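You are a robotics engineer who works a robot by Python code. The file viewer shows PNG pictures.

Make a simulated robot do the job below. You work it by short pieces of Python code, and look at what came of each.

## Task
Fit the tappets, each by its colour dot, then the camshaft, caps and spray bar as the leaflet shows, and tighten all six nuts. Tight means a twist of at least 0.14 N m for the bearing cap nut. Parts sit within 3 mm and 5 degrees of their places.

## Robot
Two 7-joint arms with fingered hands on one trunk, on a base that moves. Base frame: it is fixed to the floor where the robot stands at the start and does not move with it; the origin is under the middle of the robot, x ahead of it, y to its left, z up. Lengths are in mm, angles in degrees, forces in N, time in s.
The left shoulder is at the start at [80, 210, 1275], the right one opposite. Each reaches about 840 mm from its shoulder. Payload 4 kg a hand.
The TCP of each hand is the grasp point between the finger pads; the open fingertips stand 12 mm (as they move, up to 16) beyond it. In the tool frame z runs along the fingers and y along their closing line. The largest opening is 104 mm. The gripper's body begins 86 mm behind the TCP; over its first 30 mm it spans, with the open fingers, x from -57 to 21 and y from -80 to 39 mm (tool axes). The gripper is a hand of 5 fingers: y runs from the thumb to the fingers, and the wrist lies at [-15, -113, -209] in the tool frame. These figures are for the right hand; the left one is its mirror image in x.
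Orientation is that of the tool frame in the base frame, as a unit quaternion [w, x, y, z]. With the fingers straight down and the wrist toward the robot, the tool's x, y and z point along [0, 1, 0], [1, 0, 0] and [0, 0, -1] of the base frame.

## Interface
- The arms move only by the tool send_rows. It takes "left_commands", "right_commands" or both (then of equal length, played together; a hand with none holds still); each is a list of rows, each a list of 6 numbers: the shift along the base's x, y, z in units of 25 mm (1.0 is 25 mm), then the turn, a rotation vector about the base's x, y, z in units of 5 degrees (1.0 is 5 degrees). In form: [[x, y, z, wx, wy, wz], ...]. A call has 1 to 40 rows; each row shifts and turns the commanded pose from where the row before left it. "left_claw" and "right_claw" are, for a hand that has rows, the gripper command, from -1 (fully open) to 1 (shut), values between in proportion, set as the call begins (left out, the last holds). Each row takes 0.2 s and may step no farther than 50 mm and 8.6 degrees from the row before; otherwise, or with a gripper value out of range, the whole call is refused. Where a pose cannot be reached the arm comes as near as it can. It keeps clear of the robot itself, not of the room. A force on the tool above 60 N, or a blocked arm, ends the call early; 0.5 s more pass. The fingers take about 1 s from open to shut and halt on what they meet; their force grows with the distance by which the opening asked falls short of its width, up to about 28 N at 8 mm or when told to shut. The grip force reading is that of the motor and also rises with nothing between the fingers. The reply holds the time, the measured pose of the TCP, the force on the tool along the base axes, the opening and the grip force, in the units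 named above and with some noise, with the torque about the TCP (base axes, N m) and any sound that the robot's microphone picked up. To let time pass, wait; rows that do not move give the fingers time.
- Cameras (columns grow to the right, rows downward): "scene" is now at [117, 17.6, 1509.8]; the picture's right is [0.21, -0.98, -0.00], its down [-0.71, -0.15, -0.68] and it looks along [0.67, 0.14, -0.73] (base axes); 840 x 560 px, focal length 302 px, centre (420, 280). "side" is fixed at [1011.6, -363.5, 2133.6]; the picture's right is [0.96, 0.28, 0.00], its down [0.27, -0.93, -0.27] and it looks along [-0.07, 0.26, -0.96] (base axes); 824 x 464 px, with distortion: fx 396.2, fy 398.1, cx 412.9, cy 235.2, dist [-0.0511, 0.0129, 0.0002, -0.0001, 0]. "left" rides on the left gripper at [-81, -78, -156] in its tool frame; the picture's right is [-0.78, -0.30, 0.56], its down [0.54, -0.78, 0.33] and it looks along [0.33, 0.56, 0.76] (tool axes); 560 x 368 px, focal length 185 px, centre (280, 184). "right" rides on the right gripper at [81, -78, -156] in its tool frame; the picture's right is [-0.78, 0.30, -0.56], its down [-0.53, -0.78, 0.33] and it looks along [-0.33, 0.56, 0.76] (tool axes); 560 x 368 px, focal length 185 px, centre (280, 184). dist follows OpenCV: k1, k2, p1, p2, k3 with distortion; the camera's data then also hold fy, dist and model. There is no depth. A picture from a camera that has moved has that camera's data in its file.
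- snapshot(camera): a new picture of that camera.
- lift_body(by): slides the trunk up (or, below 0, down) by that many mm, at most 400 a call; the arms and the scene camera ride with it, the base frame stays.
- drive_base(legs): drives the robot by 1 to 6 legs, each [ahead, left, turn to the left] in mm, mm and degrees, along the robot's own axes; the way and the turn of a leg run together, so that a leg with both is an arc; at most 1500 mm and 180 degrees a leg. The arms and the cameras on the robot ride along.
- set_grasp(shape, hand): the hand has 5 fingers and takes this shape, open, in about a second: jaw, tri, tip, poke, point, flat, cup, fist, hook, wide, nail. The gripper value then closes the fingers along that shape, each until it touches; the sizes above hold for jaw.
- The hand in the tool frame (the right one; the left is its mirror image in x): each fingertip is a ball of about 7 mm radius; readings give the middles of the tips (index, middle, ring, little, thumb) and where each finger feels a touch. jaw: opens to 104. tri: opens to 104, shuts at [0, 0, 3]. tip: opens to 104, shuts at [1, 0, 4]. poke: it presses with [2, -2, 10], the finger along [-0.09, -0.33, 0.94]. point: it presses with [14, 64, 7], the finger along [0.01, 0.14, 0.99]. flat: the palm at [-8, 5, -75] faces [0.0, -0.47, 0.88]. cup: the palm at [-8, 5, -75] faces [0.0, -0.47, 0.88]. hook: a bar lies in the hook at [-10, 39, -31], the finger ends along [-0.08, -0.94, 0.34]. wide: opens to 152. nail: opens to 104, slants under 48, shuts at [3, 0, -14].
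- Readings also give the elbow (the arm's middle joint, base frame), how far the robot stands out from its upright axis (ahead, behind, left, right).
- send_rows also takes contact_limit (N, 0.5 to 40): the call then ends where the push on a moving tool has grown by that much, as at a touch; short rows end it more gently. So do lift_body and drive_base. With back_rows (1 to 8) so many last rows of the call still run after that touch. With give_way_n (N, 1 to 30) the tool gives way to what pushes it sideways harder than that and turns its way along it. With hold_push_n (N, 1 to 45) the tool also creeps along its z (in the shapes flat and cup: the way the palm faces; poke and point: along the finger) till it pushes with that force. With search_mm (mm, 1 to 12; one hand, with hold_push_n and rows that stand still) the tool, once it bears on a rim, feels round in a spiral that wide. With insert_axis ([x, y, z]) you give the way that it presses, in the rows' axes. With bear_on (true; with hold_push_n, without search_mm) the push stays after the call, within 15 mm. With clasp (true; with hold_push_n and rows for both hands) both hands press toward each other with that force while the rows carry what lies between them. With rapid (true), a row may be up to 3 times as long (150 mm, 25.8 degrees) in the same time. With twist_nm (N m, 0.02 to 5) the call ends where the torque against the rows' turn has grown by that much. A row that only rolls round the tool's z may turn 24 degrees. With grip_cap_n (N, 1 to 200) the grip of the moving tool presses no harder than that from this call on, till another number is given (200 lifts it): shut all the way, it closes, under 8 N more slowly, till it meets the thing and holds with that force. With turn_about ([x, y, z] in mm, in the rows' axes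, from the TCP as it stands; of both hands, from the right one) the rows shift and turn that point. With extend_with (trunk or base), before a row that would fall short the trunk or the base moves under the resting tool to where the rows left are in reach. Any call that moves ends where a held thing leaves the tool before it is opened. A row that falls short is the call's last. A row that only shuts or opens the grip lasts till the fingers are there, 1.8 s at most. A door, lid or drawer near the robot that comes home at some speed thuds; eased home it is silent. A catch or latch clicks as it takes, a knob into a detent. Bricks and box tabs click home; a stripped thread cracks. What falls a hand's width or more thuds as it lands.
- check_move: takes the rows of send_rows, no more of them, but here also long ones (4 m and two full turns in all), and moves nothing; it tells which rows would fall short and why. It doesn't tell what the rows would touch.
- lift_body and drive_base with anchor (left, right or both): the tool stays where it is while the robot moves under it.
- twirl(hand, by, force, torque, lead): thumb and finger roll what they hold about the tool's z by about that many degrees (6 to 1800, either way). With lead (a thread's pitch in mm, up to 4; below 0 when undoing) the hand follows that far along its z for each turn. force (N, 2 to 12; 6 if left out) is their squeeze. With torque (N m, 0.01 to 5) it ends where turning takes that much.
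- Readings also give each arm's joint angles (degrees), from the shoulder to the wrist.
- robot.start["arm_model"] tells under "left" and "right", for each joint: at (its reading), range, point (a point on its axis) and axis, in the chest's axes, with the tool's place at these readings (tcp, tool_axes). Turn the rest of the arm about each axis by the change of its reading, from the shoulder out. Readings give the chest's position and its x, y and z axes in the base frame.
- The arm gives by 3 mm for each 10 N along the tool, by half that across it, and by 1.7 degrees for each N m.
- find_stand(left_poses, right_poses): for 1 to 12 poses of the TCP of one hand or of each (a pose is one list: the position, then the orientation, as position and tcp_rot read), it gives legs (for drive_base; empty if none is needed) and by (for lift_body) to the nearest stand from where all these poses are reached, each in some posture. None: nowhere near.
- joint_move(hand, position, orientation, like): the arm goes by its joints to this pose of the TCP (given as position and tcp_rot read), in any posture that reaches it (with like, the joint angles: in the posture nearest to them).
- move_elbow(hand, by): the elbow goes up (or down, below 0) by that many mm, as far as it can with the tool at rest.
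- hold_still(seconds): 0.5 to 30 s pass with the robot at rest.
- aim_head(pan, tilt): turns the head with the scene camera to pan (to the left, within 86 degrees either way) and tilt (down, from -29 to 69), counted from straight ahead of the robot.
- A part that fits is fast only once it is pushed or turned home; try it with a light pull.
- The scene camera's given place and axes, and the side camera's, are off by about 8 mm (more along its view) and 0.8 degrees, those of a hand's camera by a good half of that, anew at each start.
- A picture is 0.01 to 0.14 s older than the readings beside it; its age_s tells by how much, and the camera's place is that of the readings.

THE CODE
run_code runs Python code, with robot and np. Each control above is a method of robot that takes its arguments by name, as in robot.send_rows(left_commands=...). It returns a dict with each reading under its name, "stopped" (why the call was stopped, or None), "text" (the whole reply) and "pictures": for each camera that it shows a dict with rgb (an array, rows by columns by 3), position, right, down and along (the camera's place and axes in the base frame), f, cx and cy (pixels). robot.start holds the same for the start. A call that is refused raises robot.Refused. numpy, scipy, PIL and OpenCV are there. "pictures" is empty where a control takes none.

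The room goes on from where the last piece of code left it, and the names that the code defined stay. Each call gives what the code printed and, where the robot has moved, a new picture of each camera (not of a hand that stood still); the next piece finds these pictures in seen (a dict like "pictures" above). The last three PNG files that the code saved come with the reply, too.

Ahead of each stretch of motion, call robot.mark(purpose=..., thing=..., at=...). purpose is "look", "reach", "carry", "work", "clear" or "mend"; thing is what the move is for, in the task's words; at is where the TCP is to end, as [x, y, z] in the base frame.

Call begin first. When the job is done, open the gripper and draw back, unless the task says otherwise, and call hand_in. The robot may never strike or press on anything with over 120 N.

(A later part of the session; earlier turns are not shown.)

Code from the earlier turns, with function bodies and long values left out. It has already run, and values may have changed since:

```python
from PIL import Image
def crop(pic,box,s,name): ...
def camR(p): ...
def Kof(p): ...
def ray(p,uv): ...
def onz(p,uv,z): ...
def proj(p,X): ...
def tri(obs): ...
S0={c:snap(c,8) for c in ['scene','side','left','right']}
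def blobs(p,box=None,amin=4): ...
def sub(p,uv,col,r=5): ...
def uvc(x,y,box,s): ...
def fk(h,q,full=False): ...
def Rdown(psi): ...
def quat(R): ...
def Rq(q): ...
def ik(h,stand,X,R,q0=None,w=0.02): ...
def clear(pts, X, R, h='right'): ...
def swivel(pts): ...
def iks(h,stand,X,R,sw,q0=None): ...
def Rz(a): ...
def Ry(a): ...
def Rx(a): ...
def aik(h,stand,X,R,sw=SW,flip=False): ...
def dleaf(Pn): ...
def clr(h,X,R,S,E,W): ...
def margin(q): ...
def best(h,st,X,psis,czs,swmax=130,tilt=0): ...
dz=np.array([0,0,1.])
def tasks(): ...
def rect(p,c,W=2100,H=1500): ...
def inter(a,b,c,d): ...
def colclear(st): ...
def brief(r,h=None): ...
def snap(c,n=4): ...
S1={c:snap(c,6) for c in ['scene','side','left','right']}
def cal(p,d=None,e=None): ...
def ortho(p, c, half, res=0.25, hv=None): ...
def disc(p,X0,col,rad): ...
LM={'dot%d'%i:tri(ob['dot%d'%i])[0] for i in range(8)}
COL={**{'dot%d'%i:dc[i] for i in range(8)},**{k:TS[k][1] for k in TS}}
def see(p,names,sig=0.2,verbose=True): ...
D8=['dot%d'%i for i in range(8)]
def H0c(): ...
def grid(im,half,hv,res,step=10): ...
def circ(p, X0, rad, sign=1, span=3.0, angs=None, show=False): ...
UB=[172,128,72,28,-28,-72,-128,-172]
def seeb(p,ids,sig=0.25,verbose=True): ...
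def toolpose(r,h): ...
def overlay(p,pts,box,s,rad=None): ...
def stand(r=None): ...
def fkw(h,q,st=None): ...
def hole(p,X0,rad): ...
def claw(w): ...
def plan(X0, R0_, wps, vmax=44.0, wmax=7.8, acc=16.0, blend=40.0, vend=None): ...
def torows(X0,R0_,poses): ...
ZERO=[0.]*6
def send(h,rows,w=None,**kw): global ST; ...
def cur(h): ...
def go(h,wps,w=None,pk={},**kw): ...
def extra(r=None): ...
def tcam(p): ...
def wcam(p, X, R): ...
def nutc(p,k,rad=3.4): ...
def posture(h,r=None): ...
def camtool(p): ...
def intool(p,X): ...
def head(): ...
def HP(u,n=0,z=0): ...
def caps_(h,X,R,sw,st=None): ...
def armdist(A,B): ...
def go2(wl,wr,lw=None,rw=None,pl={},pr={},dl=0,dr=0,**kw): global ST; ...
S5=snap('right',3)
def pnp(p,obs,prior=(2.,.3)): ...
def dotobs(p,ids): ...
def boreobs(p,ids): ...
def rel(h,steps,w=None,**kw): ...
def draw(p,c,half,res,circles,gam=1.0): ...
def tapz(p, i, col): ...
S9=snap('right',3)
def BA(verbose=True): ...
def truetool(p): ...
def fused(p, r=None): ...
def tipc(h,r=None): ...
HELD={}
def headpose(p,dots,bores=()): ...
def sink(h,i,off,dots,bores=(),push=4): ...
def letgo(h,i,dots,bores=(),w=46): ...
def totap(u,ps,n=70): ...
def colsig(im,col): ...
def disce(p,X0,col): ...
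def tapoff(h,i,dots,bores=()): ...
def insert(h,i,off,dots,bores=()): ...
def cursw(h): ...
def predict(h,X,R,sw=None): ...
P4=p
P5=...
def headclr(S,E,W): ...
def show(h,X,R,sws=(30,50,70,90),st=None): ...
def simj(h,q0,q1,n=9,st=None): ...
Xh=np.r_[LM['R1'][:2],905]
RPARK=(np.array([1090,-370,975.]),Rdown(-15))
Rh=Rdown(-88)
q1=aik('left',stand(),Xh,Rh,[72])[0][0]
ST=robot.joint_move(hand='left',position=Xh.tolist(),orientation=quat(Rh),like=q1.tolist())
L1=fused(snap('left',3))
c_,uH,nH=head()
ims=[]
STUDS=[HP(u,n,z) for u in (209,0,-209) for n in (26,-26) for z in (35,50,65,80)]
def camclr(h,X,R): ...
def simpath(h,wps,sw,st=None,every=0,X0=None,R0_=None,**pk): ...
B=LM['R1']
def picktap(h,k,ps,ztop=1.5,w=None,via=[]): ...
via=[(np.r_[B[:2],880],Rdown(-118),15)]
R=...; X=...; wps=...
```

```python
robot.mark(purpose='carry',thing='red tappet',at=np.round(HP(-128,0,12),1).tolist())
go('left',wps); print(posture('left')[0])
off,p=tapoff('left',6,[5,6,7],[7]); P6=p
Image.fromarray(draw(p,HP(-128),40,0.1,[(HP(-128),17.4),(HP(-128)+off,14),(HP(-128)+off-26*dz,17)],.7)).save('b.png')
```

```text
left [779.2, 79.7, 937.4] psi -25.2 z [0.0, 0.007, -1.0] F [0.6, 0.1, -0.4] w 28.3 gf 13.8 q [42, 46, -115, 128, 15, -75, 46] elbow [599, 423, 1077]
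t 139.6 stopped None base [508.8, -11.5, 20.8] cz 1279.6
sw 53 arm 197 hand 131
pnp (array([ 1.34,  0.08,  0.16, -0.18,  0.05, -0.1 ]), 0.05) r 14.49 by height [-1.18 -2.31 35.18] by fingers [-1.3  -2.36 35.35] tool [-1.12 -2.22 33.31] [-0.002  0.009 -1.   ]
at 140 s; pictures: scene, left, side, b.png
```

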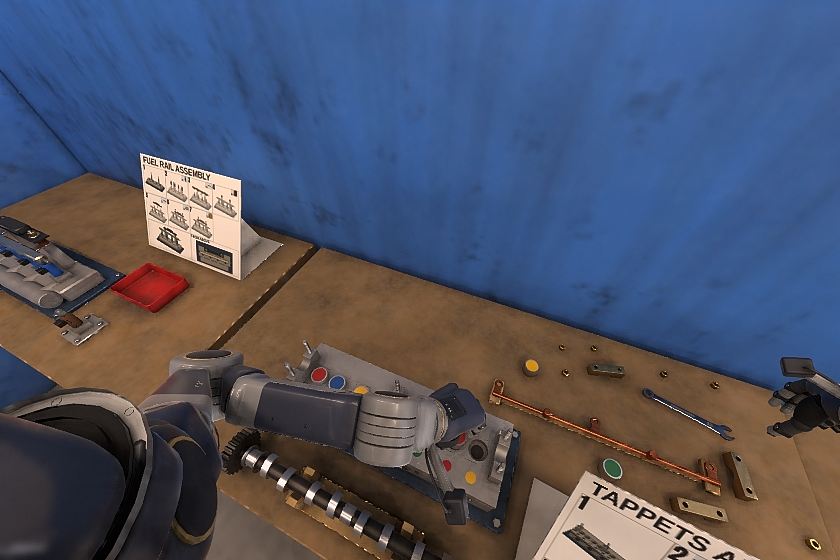

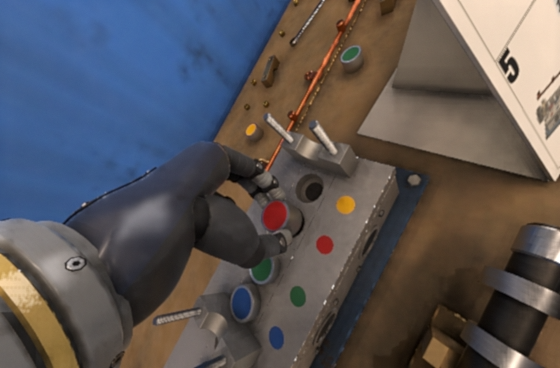

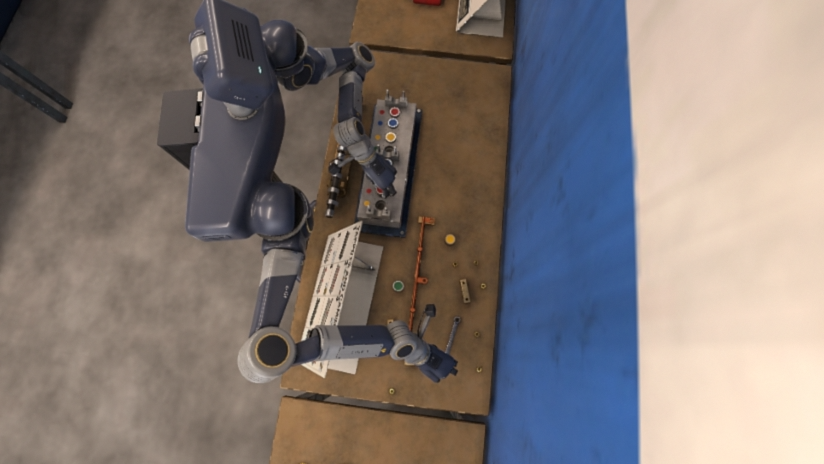

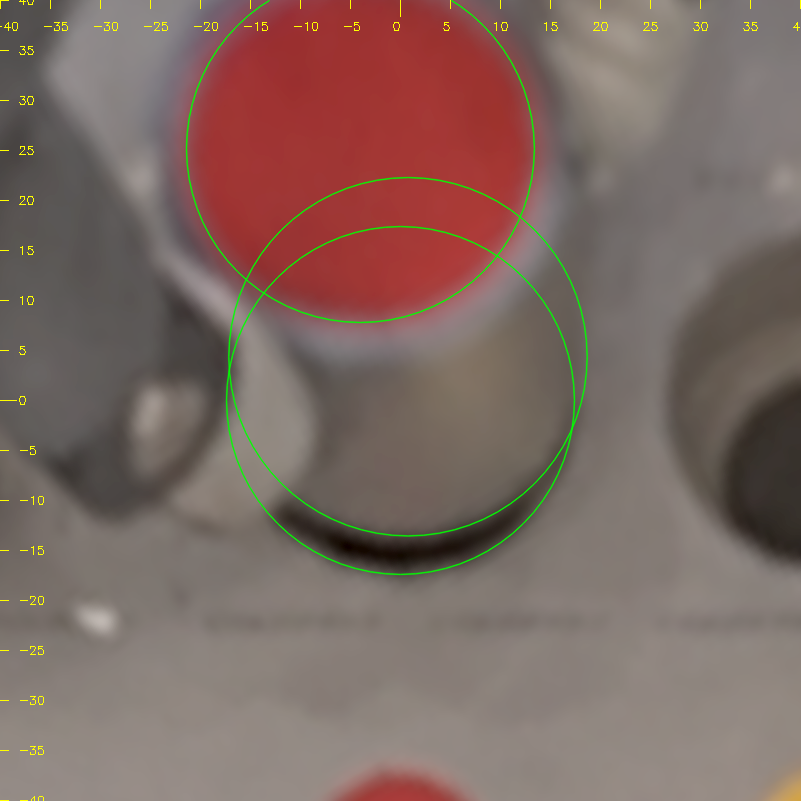

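```python
print(insert('left',6,np.array([-1.3,-2.15,33.5]),[4,5,6,7],[7])); brief(ST,'left'); print(posture('left')[0])
B=LM['Y1']; X,R=cur('left')
wps=[(X+[0,0,60],R,30),(HP(-135,110,60),Rdown(-30),70),(np.r_[B[:2]+[-15,5],920],Rdown(-35),30),(np.r_[B[:2],880],Rdown(-35))]
simpath('left',wps,53); print(predict('left',B-2*dz,Rdown(-35))); show('left',B-2*dz,Rdown(-35),(45,55,65))
```

```text
top if centred 13.7 [ 0.16 -0.41] tool [ 0.1 -0.5 12.1] F [-0.02, 0.09, -0.19] None
  top if centred 11.9 [ 0.13 -0.33] tool [ 0.3 -0.9 12.2] F [-0.01, 0.04, 0.82] None
True
left [780.0, 80.4, 916.8] psi -25.3 z [0.003, -0.001, -1.0] F [1.0, -0.8, 0.9] w 44.5 gf 0.1 q [45, 46, -120, 125, 12, -70, 47] elbow [588, 422, 1074]
t 144.7 stopped None base [508.8, -11.5, 20.8] cz 1279.6
sw 54 arm 195 hand 125
rows 11 min arm,hand,margin,|q6|,head,cam [173.  86.  17.  51.  45.  88.]
(183, 136, [-8, 50, -70, 55, 44, -45, 5])
   sw 45 [-10  47 -61  55  39 -48   1] E [ 717  269 1066] arm 182 hand 136 head 15 marg 53
   sw 55 [ -8  51 -71  55  44 -45   6] E [ 731  284 1085] arm 183 hand 136 head 30 marg 53
   sw 65 [ -7  55 -81  55  50 -41  11] E [ 745  294 1106] arm 184 hand 136 head 46 marg 53
at 145 s; pictures: scene, left, side, a.png
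```

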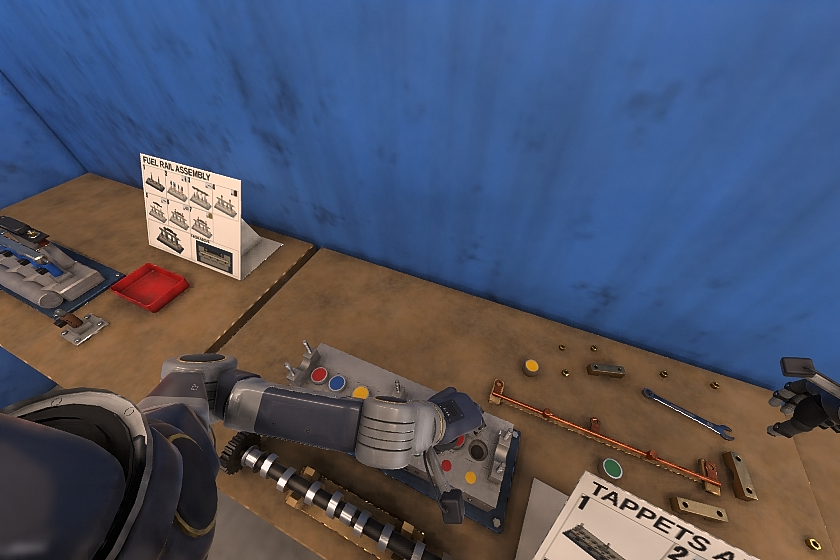

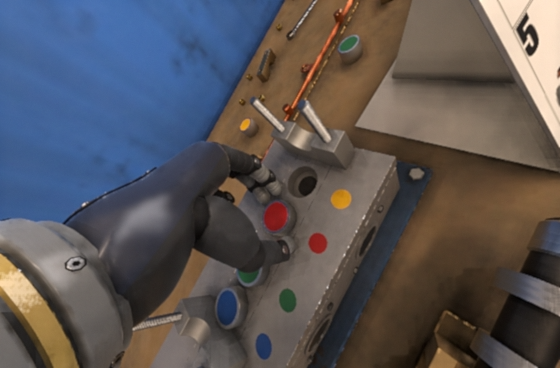

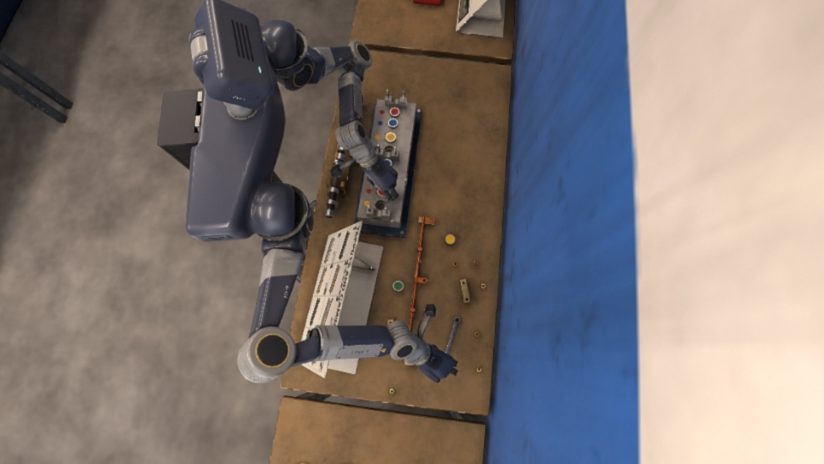

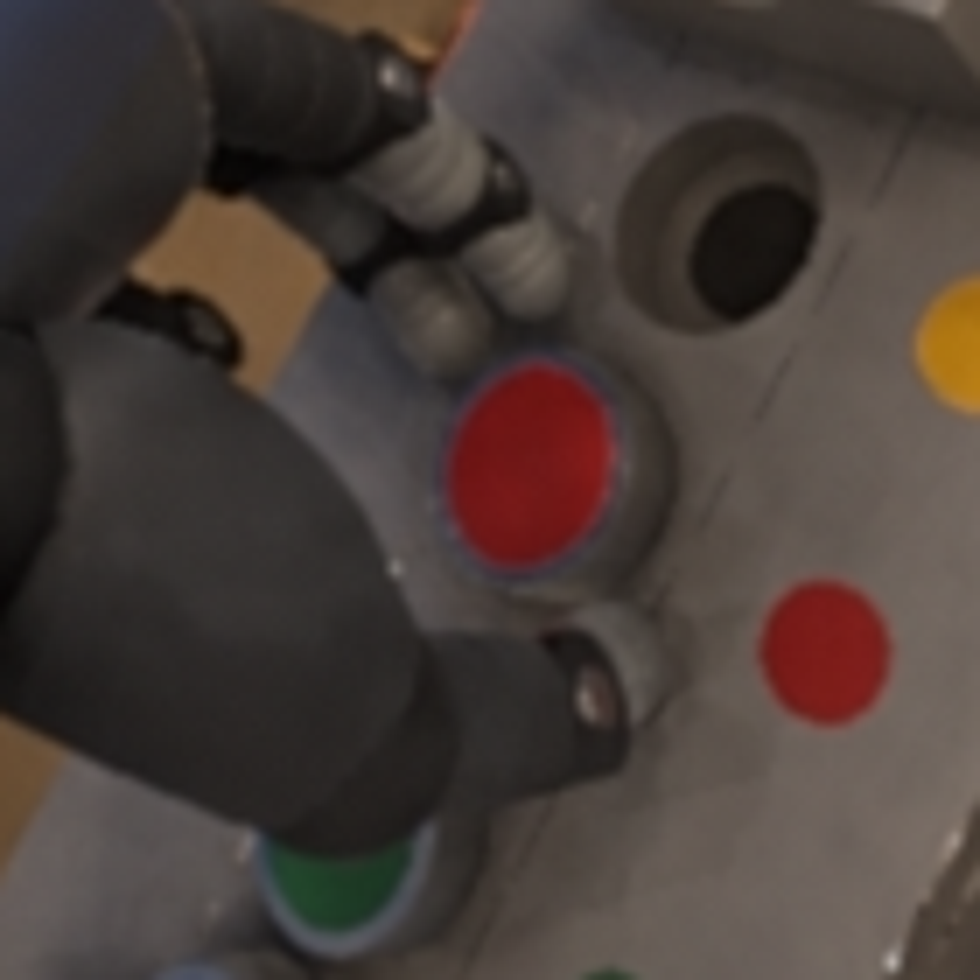

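```python
robot.mark(purpose='reach',thing='yellow tappet',at=np.round(B-2*dz,1).tolist())
go('left',wps,w=47); print(posture('left')[0]); show('left',B-2*dz,Rdown(-35),(cursw('left'),))
q,S,E,W=aik('left',stand(),B-2*dz,Rdown(-35),[cursw('left')])
if headclr(S,E[0],W)>18 and picktap('left','Y1',-35):
    X,R=cur('left')
    wps=[(X+[0,0,75],R,40),(HP(-135,110,66),Rdown(-25),70),(HP(-148,10,70),Rdown(-2),30),(HP(-168,0,66),Rdown(4),15),(HP(-171.5,0,50),Rdown(4),8),(HP(-172,0,32),Rdown(4))]
    simpath('left',wps,55,every=2)
```

```text
left [1037.4, 6.5, 876.9] psi -34.9 z [-0.001, 0.002, -1.0] F [-0.4, -0.1, 0.8] w 46.4 gf 0.0 q [-5, 58, -80, 60, 50, -46, 13] elbow [749, 302, 1116]
t 147.5 stopped None base [508.8, -11.5, 20.8] cz 1279.5
sw 65 arm 180 hand 122
   sw 64.93291087978855 [ -6  55 -81  56  50 -41  11] E [ 745  294 1106] arm 184 hand 136 head 46 marg 54
left [1037.8, 6.7, 846.8] psi -34.9 z [-0.001, 0.002, -1.0] F [1.0, 0.4, 0.5] w 46.4 gf 0.1 q [-7, 55, -80, 56, 50, -42, 10] elbow [746, 295, 1108]
t 149.4 stopped None base [508.8, -11.5, 20.8] cz 1279.5
in tool [ 0.9 -0.3  1.7] 14.1
left [1039.0, 7.2, 841.8] psi -34.9 z [-0.001, 0.002, -1.0] F [-1.1, 0.0, 0.2] w 28.8 gf 10.3 q [-7, 55, -80, 55, 50, -41, 10] elbow [744, 292, 1103]
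t 150.8 stopped None base [508.8, -11.5, 20.8] cz 1279.5
held [-2.02 -0.09 -3.46] tips (array([-3.78814472, -0.88438872]), np.float64(23.029308198089275)) sw 64 arm 186 hand 139
0 [1039    7  852] unz [-241  243  -52] stud 220 [ -7  52 -71  57  44 -46   6] [183 133  55  46  35  77]
2 [1027   14  915] unz [-233  233   10] stud 208 [ -3  55 -71  69  44 -56  12] [179 109  59  56  66 102]
4 [961  51 945] unz [-185  173   40] stud 149 [ 12  52 -79  92  38 -65  24] [173  84  50  65  56 100]
6 [888  81 967] unz [-144  106   63] stud 103 [ 25  51 -88 112  31 -75  37] [181  91  35  75  50 124]
8 [820  70 974] unz [-145   37   69] stud 65 [ 21  50 -97 124  17 -92  65] [164  79  23  92  47 131]
10 [787  39 963] unz [-170    0   58] stud 47 [   5   49  -99  122   12 -107   87] [136  60   8 107  64 133]
12 [788  37 937] unz [-172    0   32] stud 45 [   7   47 -104  119    9 -102   89] [124  46  13 102  57 111]
rows 13 min arm,hand,margin,|q6|,head,cam [124.  46.   8.  46.  35.  77.]
at 151 s; pictures: scene, left, side
```

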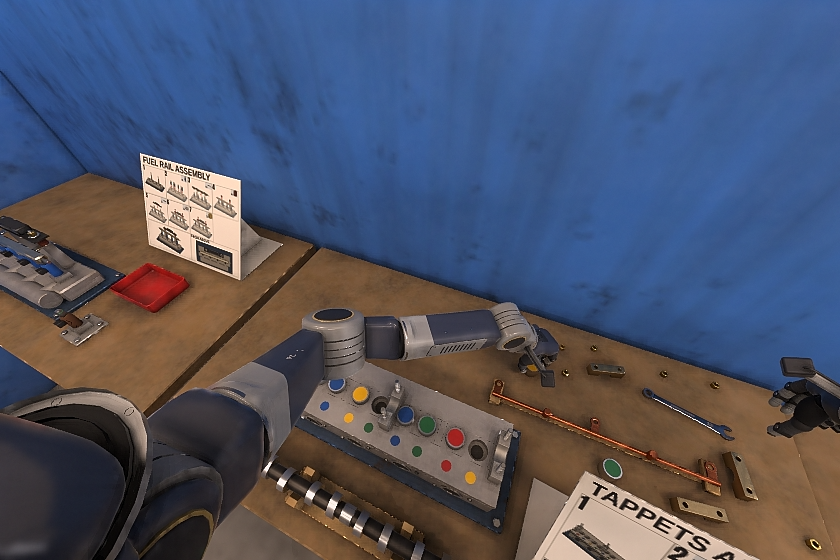

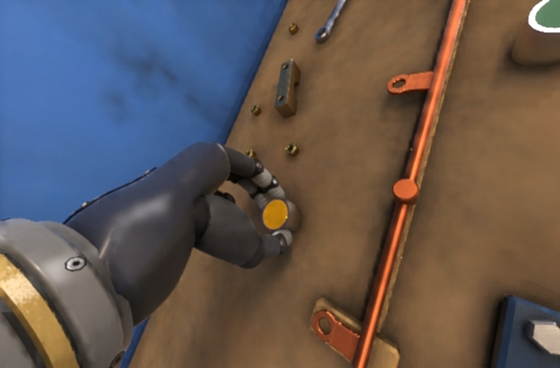

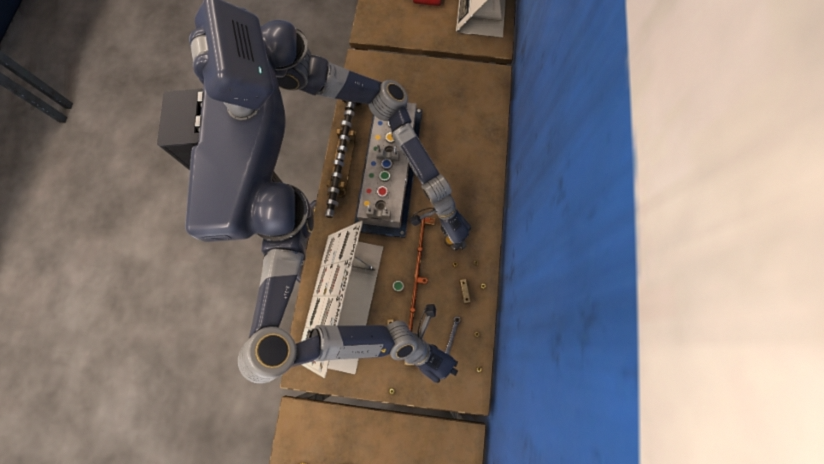

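```python
wps=[(X+[0,0,75],R,40),(HP(-135,110,62),Rdown(-25),70),(HP(-148,10,62),Rdown(-4),30),(HP(-167,0,58),Rdown(1),12),(HP(-169.5,0,48),Rdown(1),8),(HP(-170,0,32),Rdown(1))]
robot.mark(purpose='carry',thing='yellow tappet',at=np.round(HP(-172,0,12),1).tolist())
go('left',wps,pk=dict(acc=10)); print(posture('left')[0]); extra()
p=snap('left',2); crop(p,(160,110,410,368),4,'a.png')
off,p=tapoff('left',7,[4,5,6,7],[]); P7=p
Image.fromarray(draw(p,HP(-172),40,0.1,[(HP(-172),17.4),(HP(-172)+off,14),(HP(-172)+off-26*dz,17)],.7)).save('b.png')
```

```text
left [788.6, 38.1, 936.1] psi 0.9 z [0.004, -0.001, -1.0] F [0.2, -0.5, -1.0] w 25.0 gf 13.7 q [13, 36, -101, 120, -1, -100, 74] elbow [650, 333, 1038]
t 154.0 stopped None base [508.8, -11.5, 20.8] cz 1279.3
sw 42 arm 128 hand 52
{'left_touch': [[-7.0, 15.8, 3.9], [7.0, 13.4, 4.1], None, None, [-0.6, -17.6, 3.4]], "left joints allow a turn about the tool's z of": [260.0, -20.0]}
pnp (array([-0.06, -0.27,  0.56, -0.05, -0.11, -0.04]), 0.04) r 14.22 by height [-0.73 -2.86 35.25] by fingers [-0.36 -2.45 34.54] tool [ 0.28 -0.38 31.8 ] [ 0.0035  0.0033 -1.    ]
at 154 s; pictures: scene, left, side, a.png, b.png
```

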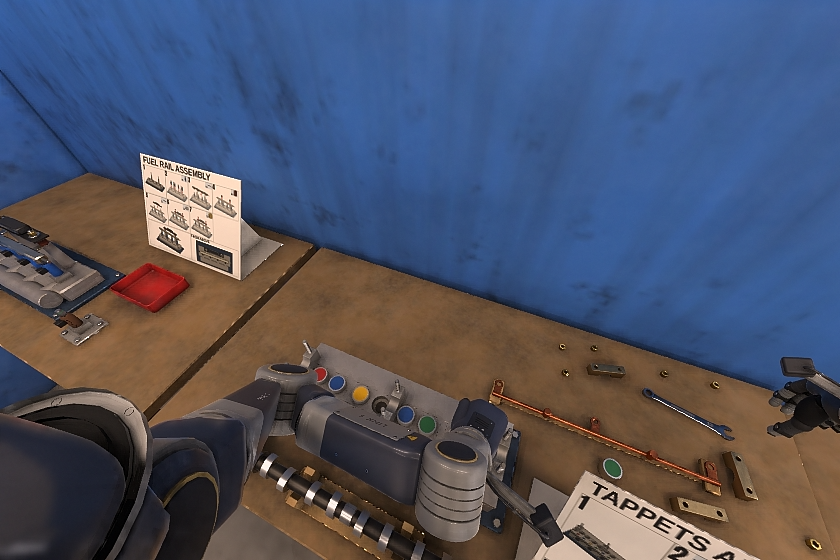

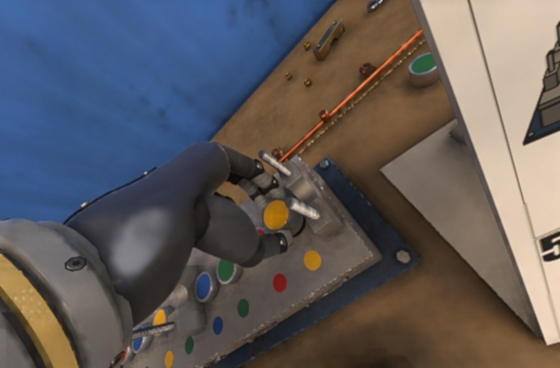

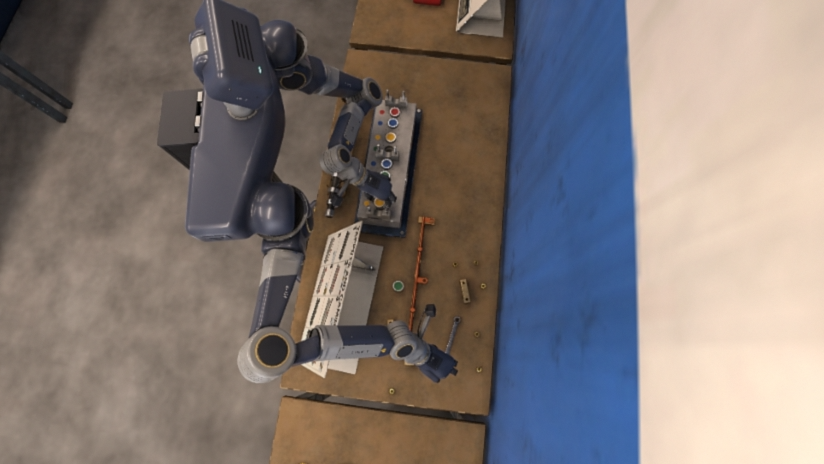

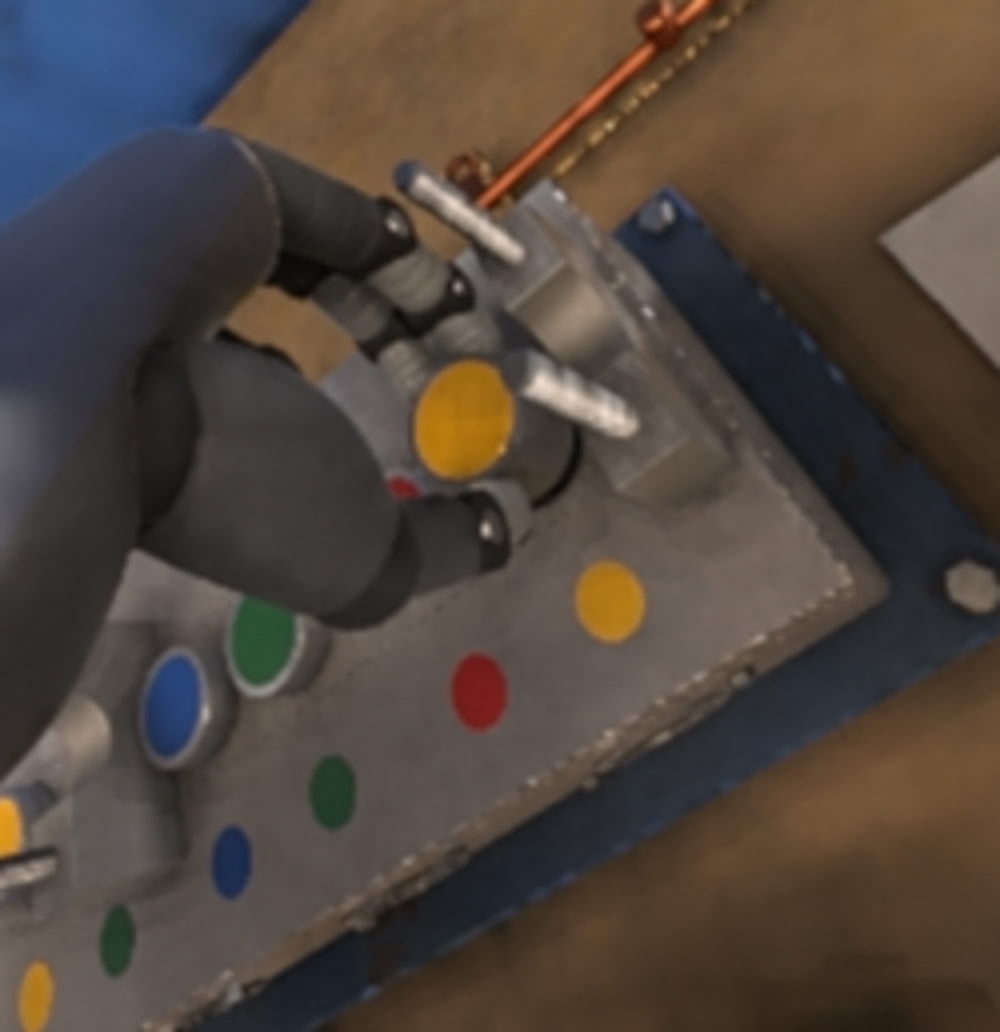

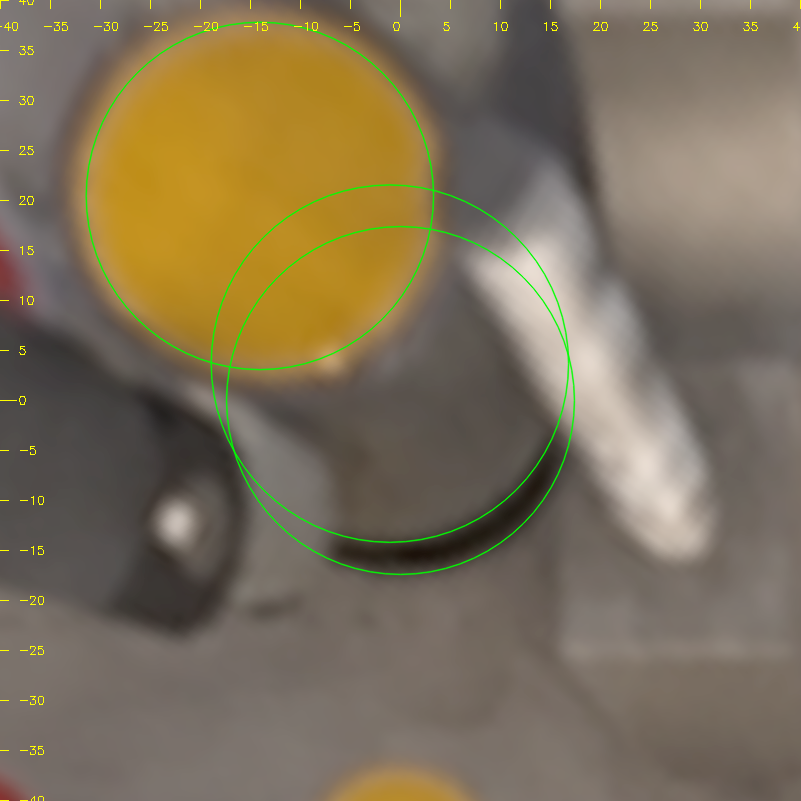

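```python
print(insert('left',7,np.array([-0.4,-2.45,33.5]),[4,5,6,7],[])); brief(ST,'left'); print(posture('left')[0])
B=LM['G1']; X,R=cur('left')
wps=[(X+[0,0,45]+2*uH,R,15),(HP(-150,15,66),Rdown(-8),25),(HP(-145,105,62),Rdown(-45),60),(HP(-260,125,50),Rdown(-95),60),(np.r_[B[:2]+[5,15],925],Rdown(-105),25),(np.r_[B[:2],880],Rdown(-105))]
for sw in (42,60): simpath('left',wps,sw)
show('left',B-2*dz,Rdown(-105),(45,55,65,75))
```

```text
top if centred 14.7 [-0.14  0.13] tool [ 0.5  2.4 11.8] F [0.14, -0.27, -0.24] None
  top if centred 12.3 [-0.02  0.02] tool [ 0.7  2.9 11.9] F [-0.07, -0.14, 0.82] None
True
left [789.5, 41.6, 916.9] psi 0.9 z [0.001, -0.001, -1.0] F [-1.9, 0.0, 0.5] w 40.2 gf 0.2 q [17, 35, -106, 118, -2, -96, 75] elbow [638, 338, 1037]
t 159.1 stopped None base [508.8, -11.5, 20.8] cz 1279.2
sw 42 arm 124 hand 45
rows 20 min arm,hand,margin,|q6|,head,cam [67. 41. 12. 66. 38. 86.]
rows 20 min arm,hand,margin,|q6|,head,cam [76. 41. 14. 62. 60. 86.]
   sw 45 [-47  60 -49  20  80 -62 -78] E [ 747  116 1119] arm 62 hand 67 head 45 marg 18
   sw 55 [-46  62 -59  20  90 -60 -78] E [ 755  121 1128] arm 66 hand 67 head 50 marg 18
   sw 65 [-45  63 -69  20 100 -59 -78] E [ 762  124 1138] arm 69 hand 67 head 56 marg 18
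   sw 75 [-44  65 -79  20 110 -57 -79] E [ 768  125 1148] arm 71 hand 67 head 62 marg 18
at 159 s; pictures: scene, left, side, a.png
```

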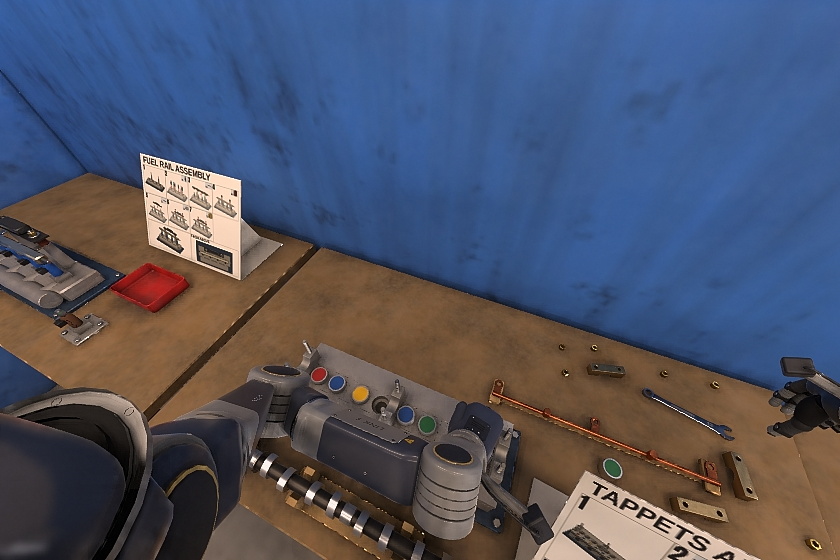

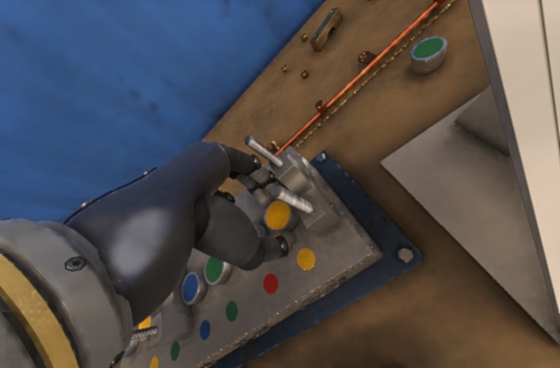

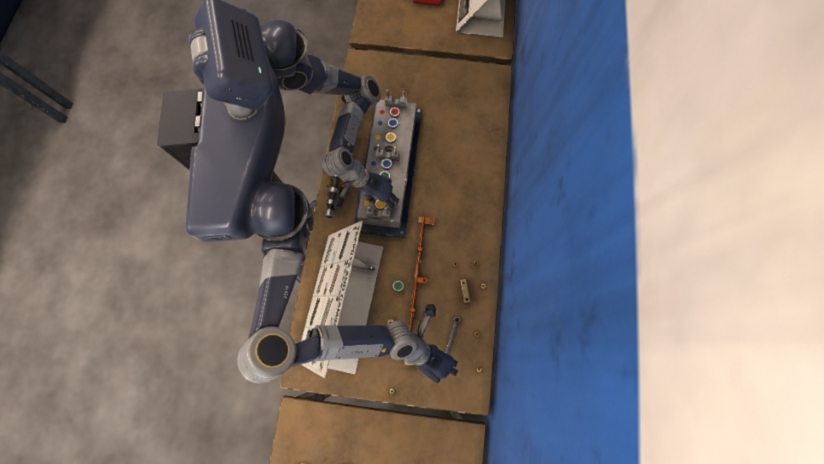

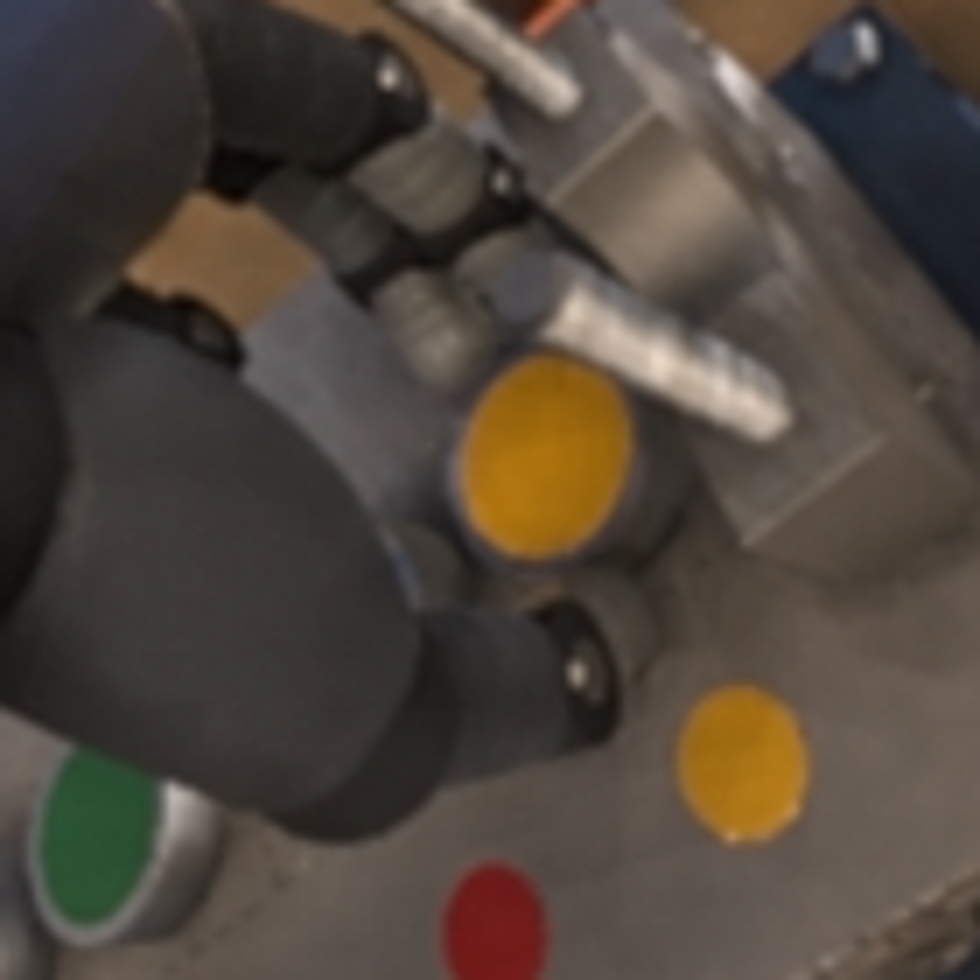

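```python
robot.mark(purpose='reach',thing='green tappet',at=np.round(B-2*dz,1).tolist())
go('left',wps,w=47,pk=dict(acc=13)); print(posture('left')[0]); show('left',B-2*dz,Rdown(-105),(cursw('left'),))
if picktap('left','G1',-105):
    X,R=cur('left')
    wps=[(X+[0,0,70],R,35),(HP(-250,125,50),Rdown(-95),80),(HP(30,105,68),Rdown(-15),70),(HP(38,20,72),Rdown(11),25),(HP(32,0,66),Rdown(13),12),(HP(30.5,0,50),Rdown(13),8),(HP(30,0,32),Rdown(13))]
    simpath('left',wps,55,every=2)
```

```text
left [913.1, -194.8, 878.0] psi -104.9 z [-0.002, 0.0, -1.0] F [-0.4, -0.4, -1.1] w 46.8 gf 0.1 q [-40, 65, -73, 29, 99, -60, -71] elbow [773, 144, 1147]
t 163.7 stopped None base [508.8, -11.5, 20.8] cz 1280.3
sw 67 arm 75 hand 46
   sw 67.46714776110908 [-44  64 -72  20 102 -58 -78] E [ 763  124 1141] arm 69 hand 67 head 58 marg 18
left [914.3, -191.0, 844.6] psi -104.8 z [-0.004, -0.001, -1.0] F [-0.2, -0.7, 0.2] w 46.8 gf 0.1 q [-44, 63, -70, 21, 100, -58, -78] elbow [762, 126, 1134]
t 165.2 stopped None base [508.8, -11.5, 20.8] cz 1280.3
in tool [ 1.1  0.5 -1.3] 14.3
left [914.6, -192.5, 842.1] psi -104.8 z [-0.004, 0.001, -1.0] F [1.0, 0.3, 0.0] w 29.7 gf 13.4 q [-45, 63, -70, 19, 101, -58, -78] elbow [762, 123, 1140]
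t 166.5 stopped None base [508.8, -11.5, 20.8] cz 1280.3
held [-1.04  0.36 -3.12] tips (array([-2.00747489,  0.12431554]), np.float64(22.333677409397527)) sw 66 arm 67 hand 66
0 [ 915 -192  853] unz [-419   89  -52] stud 219 [-44  62 -59  23  89 -61 -76] [68 61 21 61 56 74]
2 [ 916 -173  915] unz [-400   93   10] stud 202 [-34  63 -62  41  85 -66 -63] [94 36 39 66 94 97]
4 [920 -91 937] unz [-319  110   32] stud 139 [-16  60 -66  60  82 -70 -56] [145  75  45  70  78  92]
6 [918  -7 954] unz [-236  122   50] stud 100 [  2  57 -71  76  80 -72 -47] [194 129  43  72  88 124]
8 [907  50 959] unz [-178  120   55] stud 99 [ 17  54 -76  90  73 -69 -33] [223 154  46  69  58 144]
10 [895 102 963] unz [-125  116   58] stud 123 [ 31  52 -81 100  65 -68 -19] [252 182  47  68  61 134]
12 [882 154 966] unz [-71 112  61] stud 112 [ 44  51 -86 108  57 -68  -7] [282 204  39  68  77 128]
14 [870 206 970] unz [-18 108  65] stud 84 [ 56  50 -90 115  50 -69   4] [312 226  32  69  94 125]
16 [850 246 973] unz [24 94 68] stud 72 [ 66  50 -95 121  42 -71  17] [327 237  26  71 112 126]
18 [805 249 975] unz [35 51 71] stud 43 [  75   49 -106  132   27  -77   37] [314 223  15  77 140 132]
20 [755 238 964] unz [31  0 59] stud 41 [  81   51 -125  140    9  -82   58] [296 207   7  82 150 135]
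22 [756 236 937] unz [30  0 32] stud 40 [  84   50 -132  136    4  -76   60] [290 201  11  76 126 113]
rows 23 min arm,hand,margin,|q6|,head,cam [68. 36.  7. 61. 55. 74.]
at 167 s; pictures: scene, left, side
```

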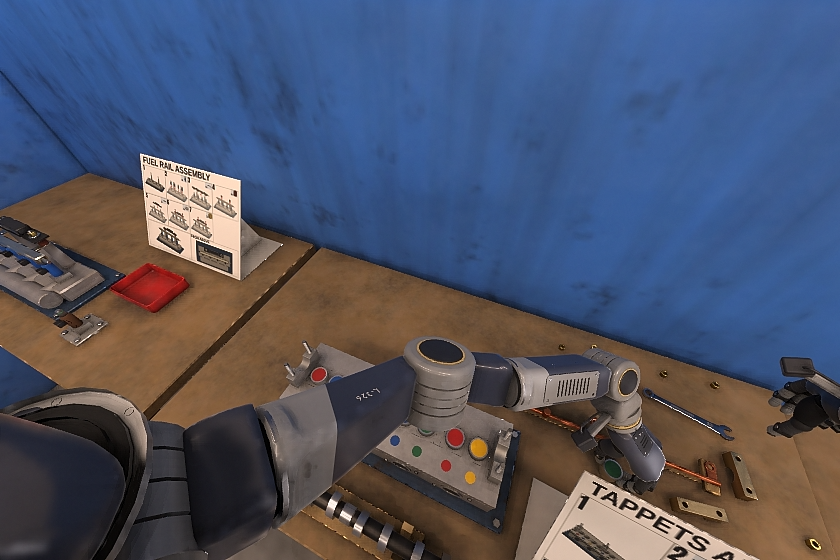

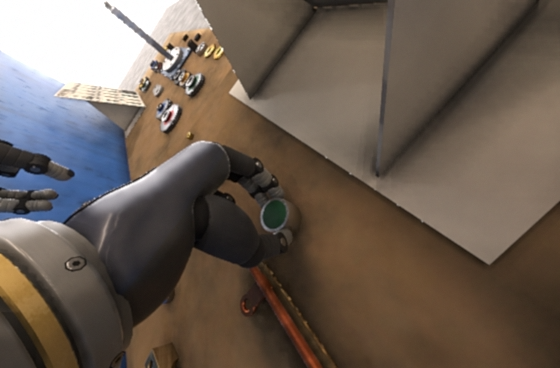

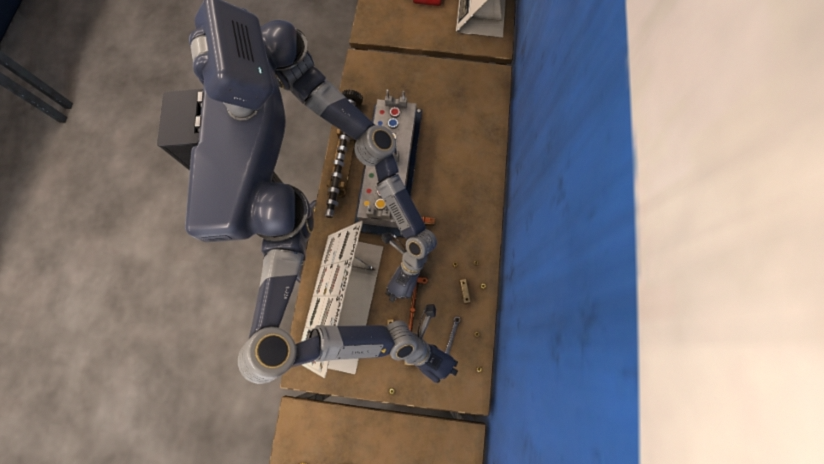

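```python
def chk(h,wps,**pk):
    X,R=cur(h); rows=torows(X,R,plan(X,R,wps,**pk)); t=robot.check_move(**{h+'_commands':rows[:40]})['text']; print(t.split('\n')[0] if t.startswith('every') else t); return t.startswith('every')
wps=[(X+[0,0,70],R,35),(HP(-250,125,50),Rdown(-95),80),(HP(35,105,62),Rdown(-15),70),(HP(41,20,64),Rdown(11),25),(HP(34,0,58),Rdown(12),12),(HP(32.5,0,48),Rdown(12),8),(HP(32,0,32),Rdown(12))]
if chk('left',wps,acc=10):
    robot.mark(purpose='carry',thing='green tappet',at=np.round(HP(28,0,12),1).tolist())
    go('left',wps,pk=dict(acc=10)); print(posture('left')[0]); extra()
    p=snap('left',2); crop(p,(160,110,410,368),4,'a.png')
    off,p=tapoff('left',3,[1,2,3,4,5,6],[]); P8=p; print(off@uH,off@nH)
    Image.fromarray(draw(p,HP(28),40,0.1,[(HP(28),17.4),(HP(28)+off,14),(HP(28)+off-26*dz,17)],.7)).save('b.png')
```

```text
every row is in reach
left [755.8, 237.4, 938.8] psi 11.9 z [0.002, 0.009, -1.0] F [-0.7, -0.5, -0.8] w 26.5 gf 13.7 q [86, 48, -132, 137, 4, -77, 55] elbow [429, 434, 1089]
t 171.9 stopped None base [508.8, -11.5, 20.8] cz 1278.6
sw 52 arm 292 hand 203
{'left_touch': [[-7.0, 15.4, 4.0], [5.8, 15.8, 3.7], None, None, [-1.9, -18.3, 3.3]], "left joints allow a turn about the tool's z of": [50.0, -50.0]}
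pnp (array([ 1.74, -1.12,  0.14,  0.04,  0.01, -0.04]), 0.04) r 14.01 by height [ 0.57  1.18 37.45] by fingers [ 0.71  1.41 37.1 ] tool [ 0.49  2.59 34.34] [ 6.000e-04  1.020e-02 -9.999e-01]
1.2295818650339052 0.8824801803312607
at 172 s; pictures: scene, left, side, a.png, b.png
```

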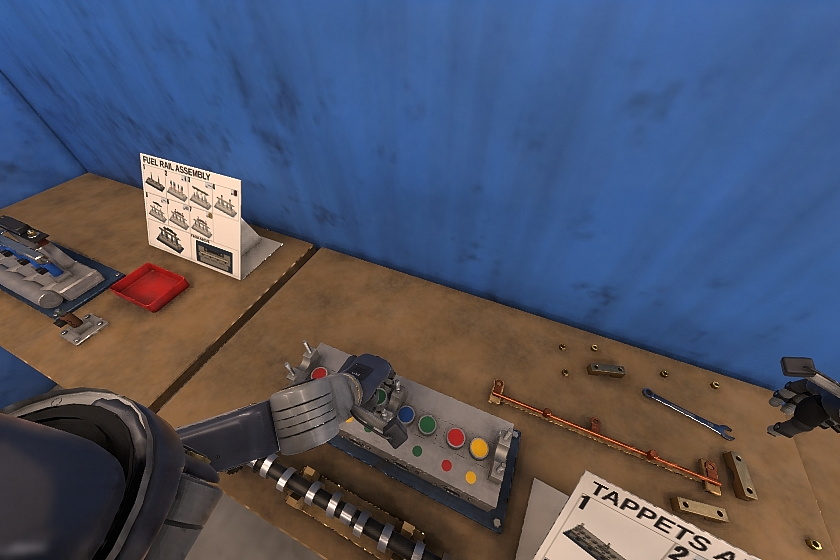

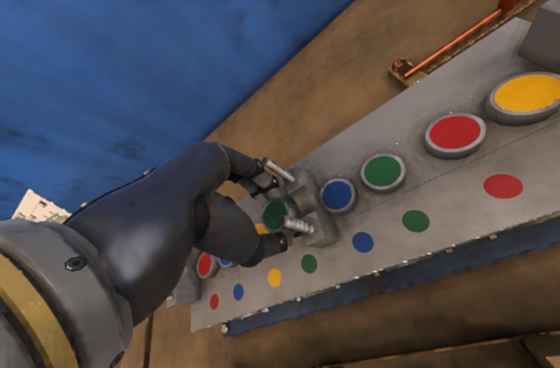

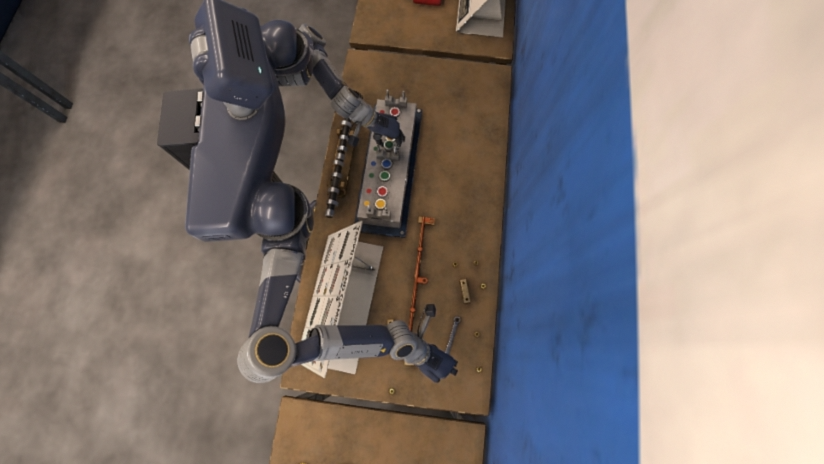

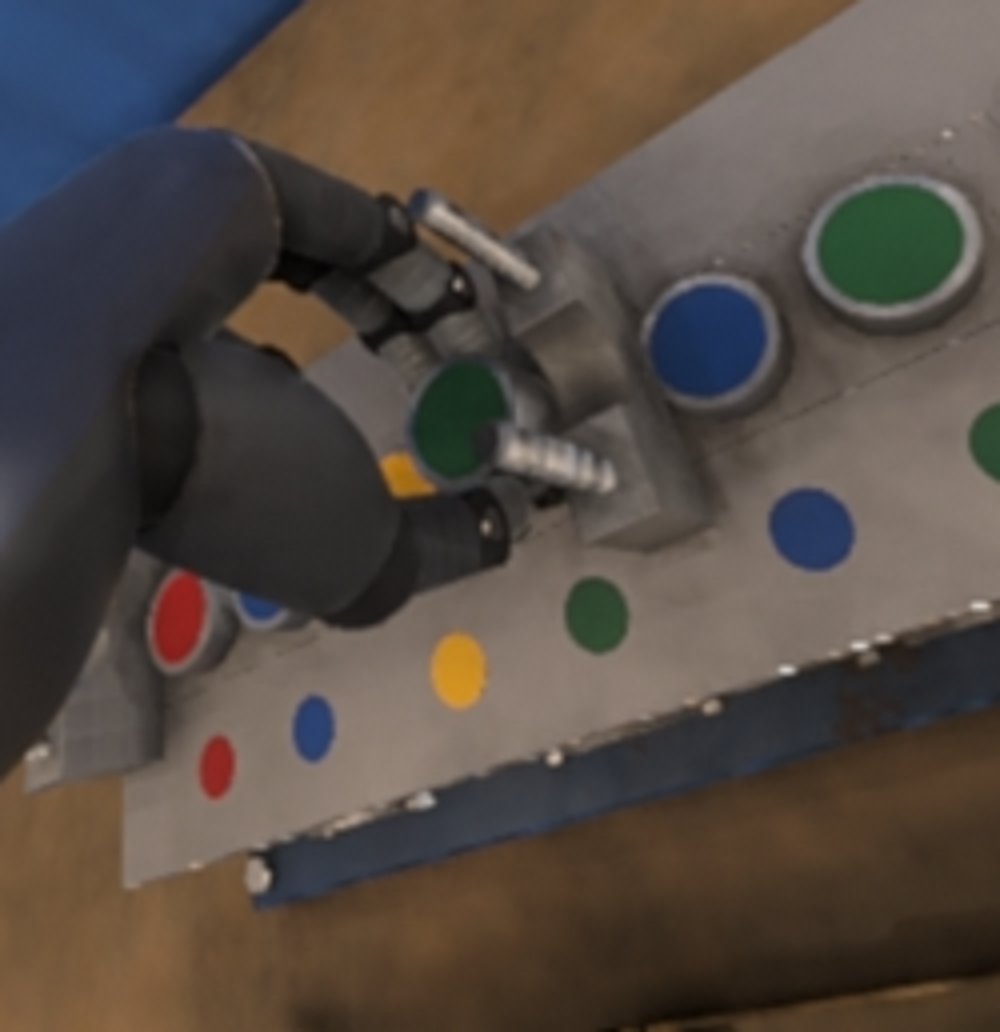

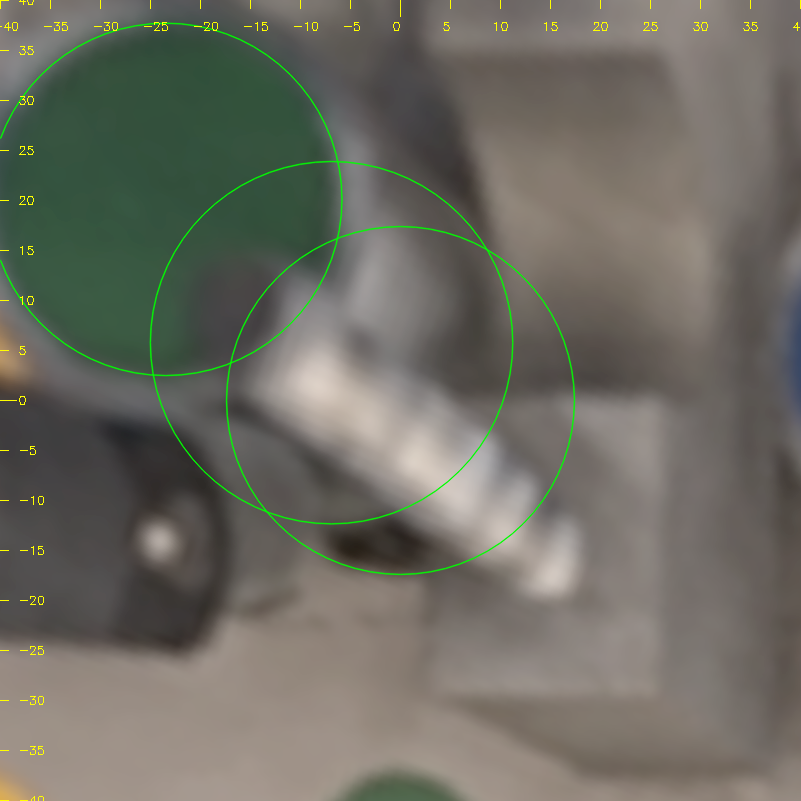

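```python
def toolh(h,i,dots):
    p=snap(h,2); headpose(p,dots); X=truetool(p)[0]-HP(UB[i]); print('tool',np.round(X,1),ST.get(h+'_mean force'),ST['stopped']); return X[2]
rel('left',[[-0.7,-1.5,-3],[0,0,-4],[0,0,-3]])
send('left',[ZERO]*8,hold_push_n=5); z=toolh('left',3,[1,2,4,5,6])
if z>17:
    send('left',[ZERO]*2,hold_push_n=5,search_mm=2); z=toolh('left',3,[1,2,4,5,6])
if z<15:
    robot.mark(purpose='clear',thing='green tappet',at=ST['left_position'])
    send('left',[ZERO],w=44); brief(ST,'left')
# camshaft measurements from the earlier pictures
c0=HP(0,-128,-38)
Image.fromarray(np.vstack([grid(ortho(cal(p),c0,280,0.35,50)[0],280,50,0.35) for p in [S1['scene'],S0['scene'],S0['left'],S0['side']]])).save('a.png')
```

```text
tool [-0.4  0.2 12.4] [0.77, 0.79, -0.06] None
left [756.6, 235.8, 916.1] psi 11.9 z [0.002, 0.009, -1.0] F [-0.5, 0.4, 1.9] w 44.1 gf 0.1 q [87, 48, -137, 134, 0, -73, 58] elbow [426, 434, 1086]
t 177.6 stopped None base [508.8, -11.5, 20.8] cz 1278.7
at 178 s; pictures: scene, left, side, a.png
```

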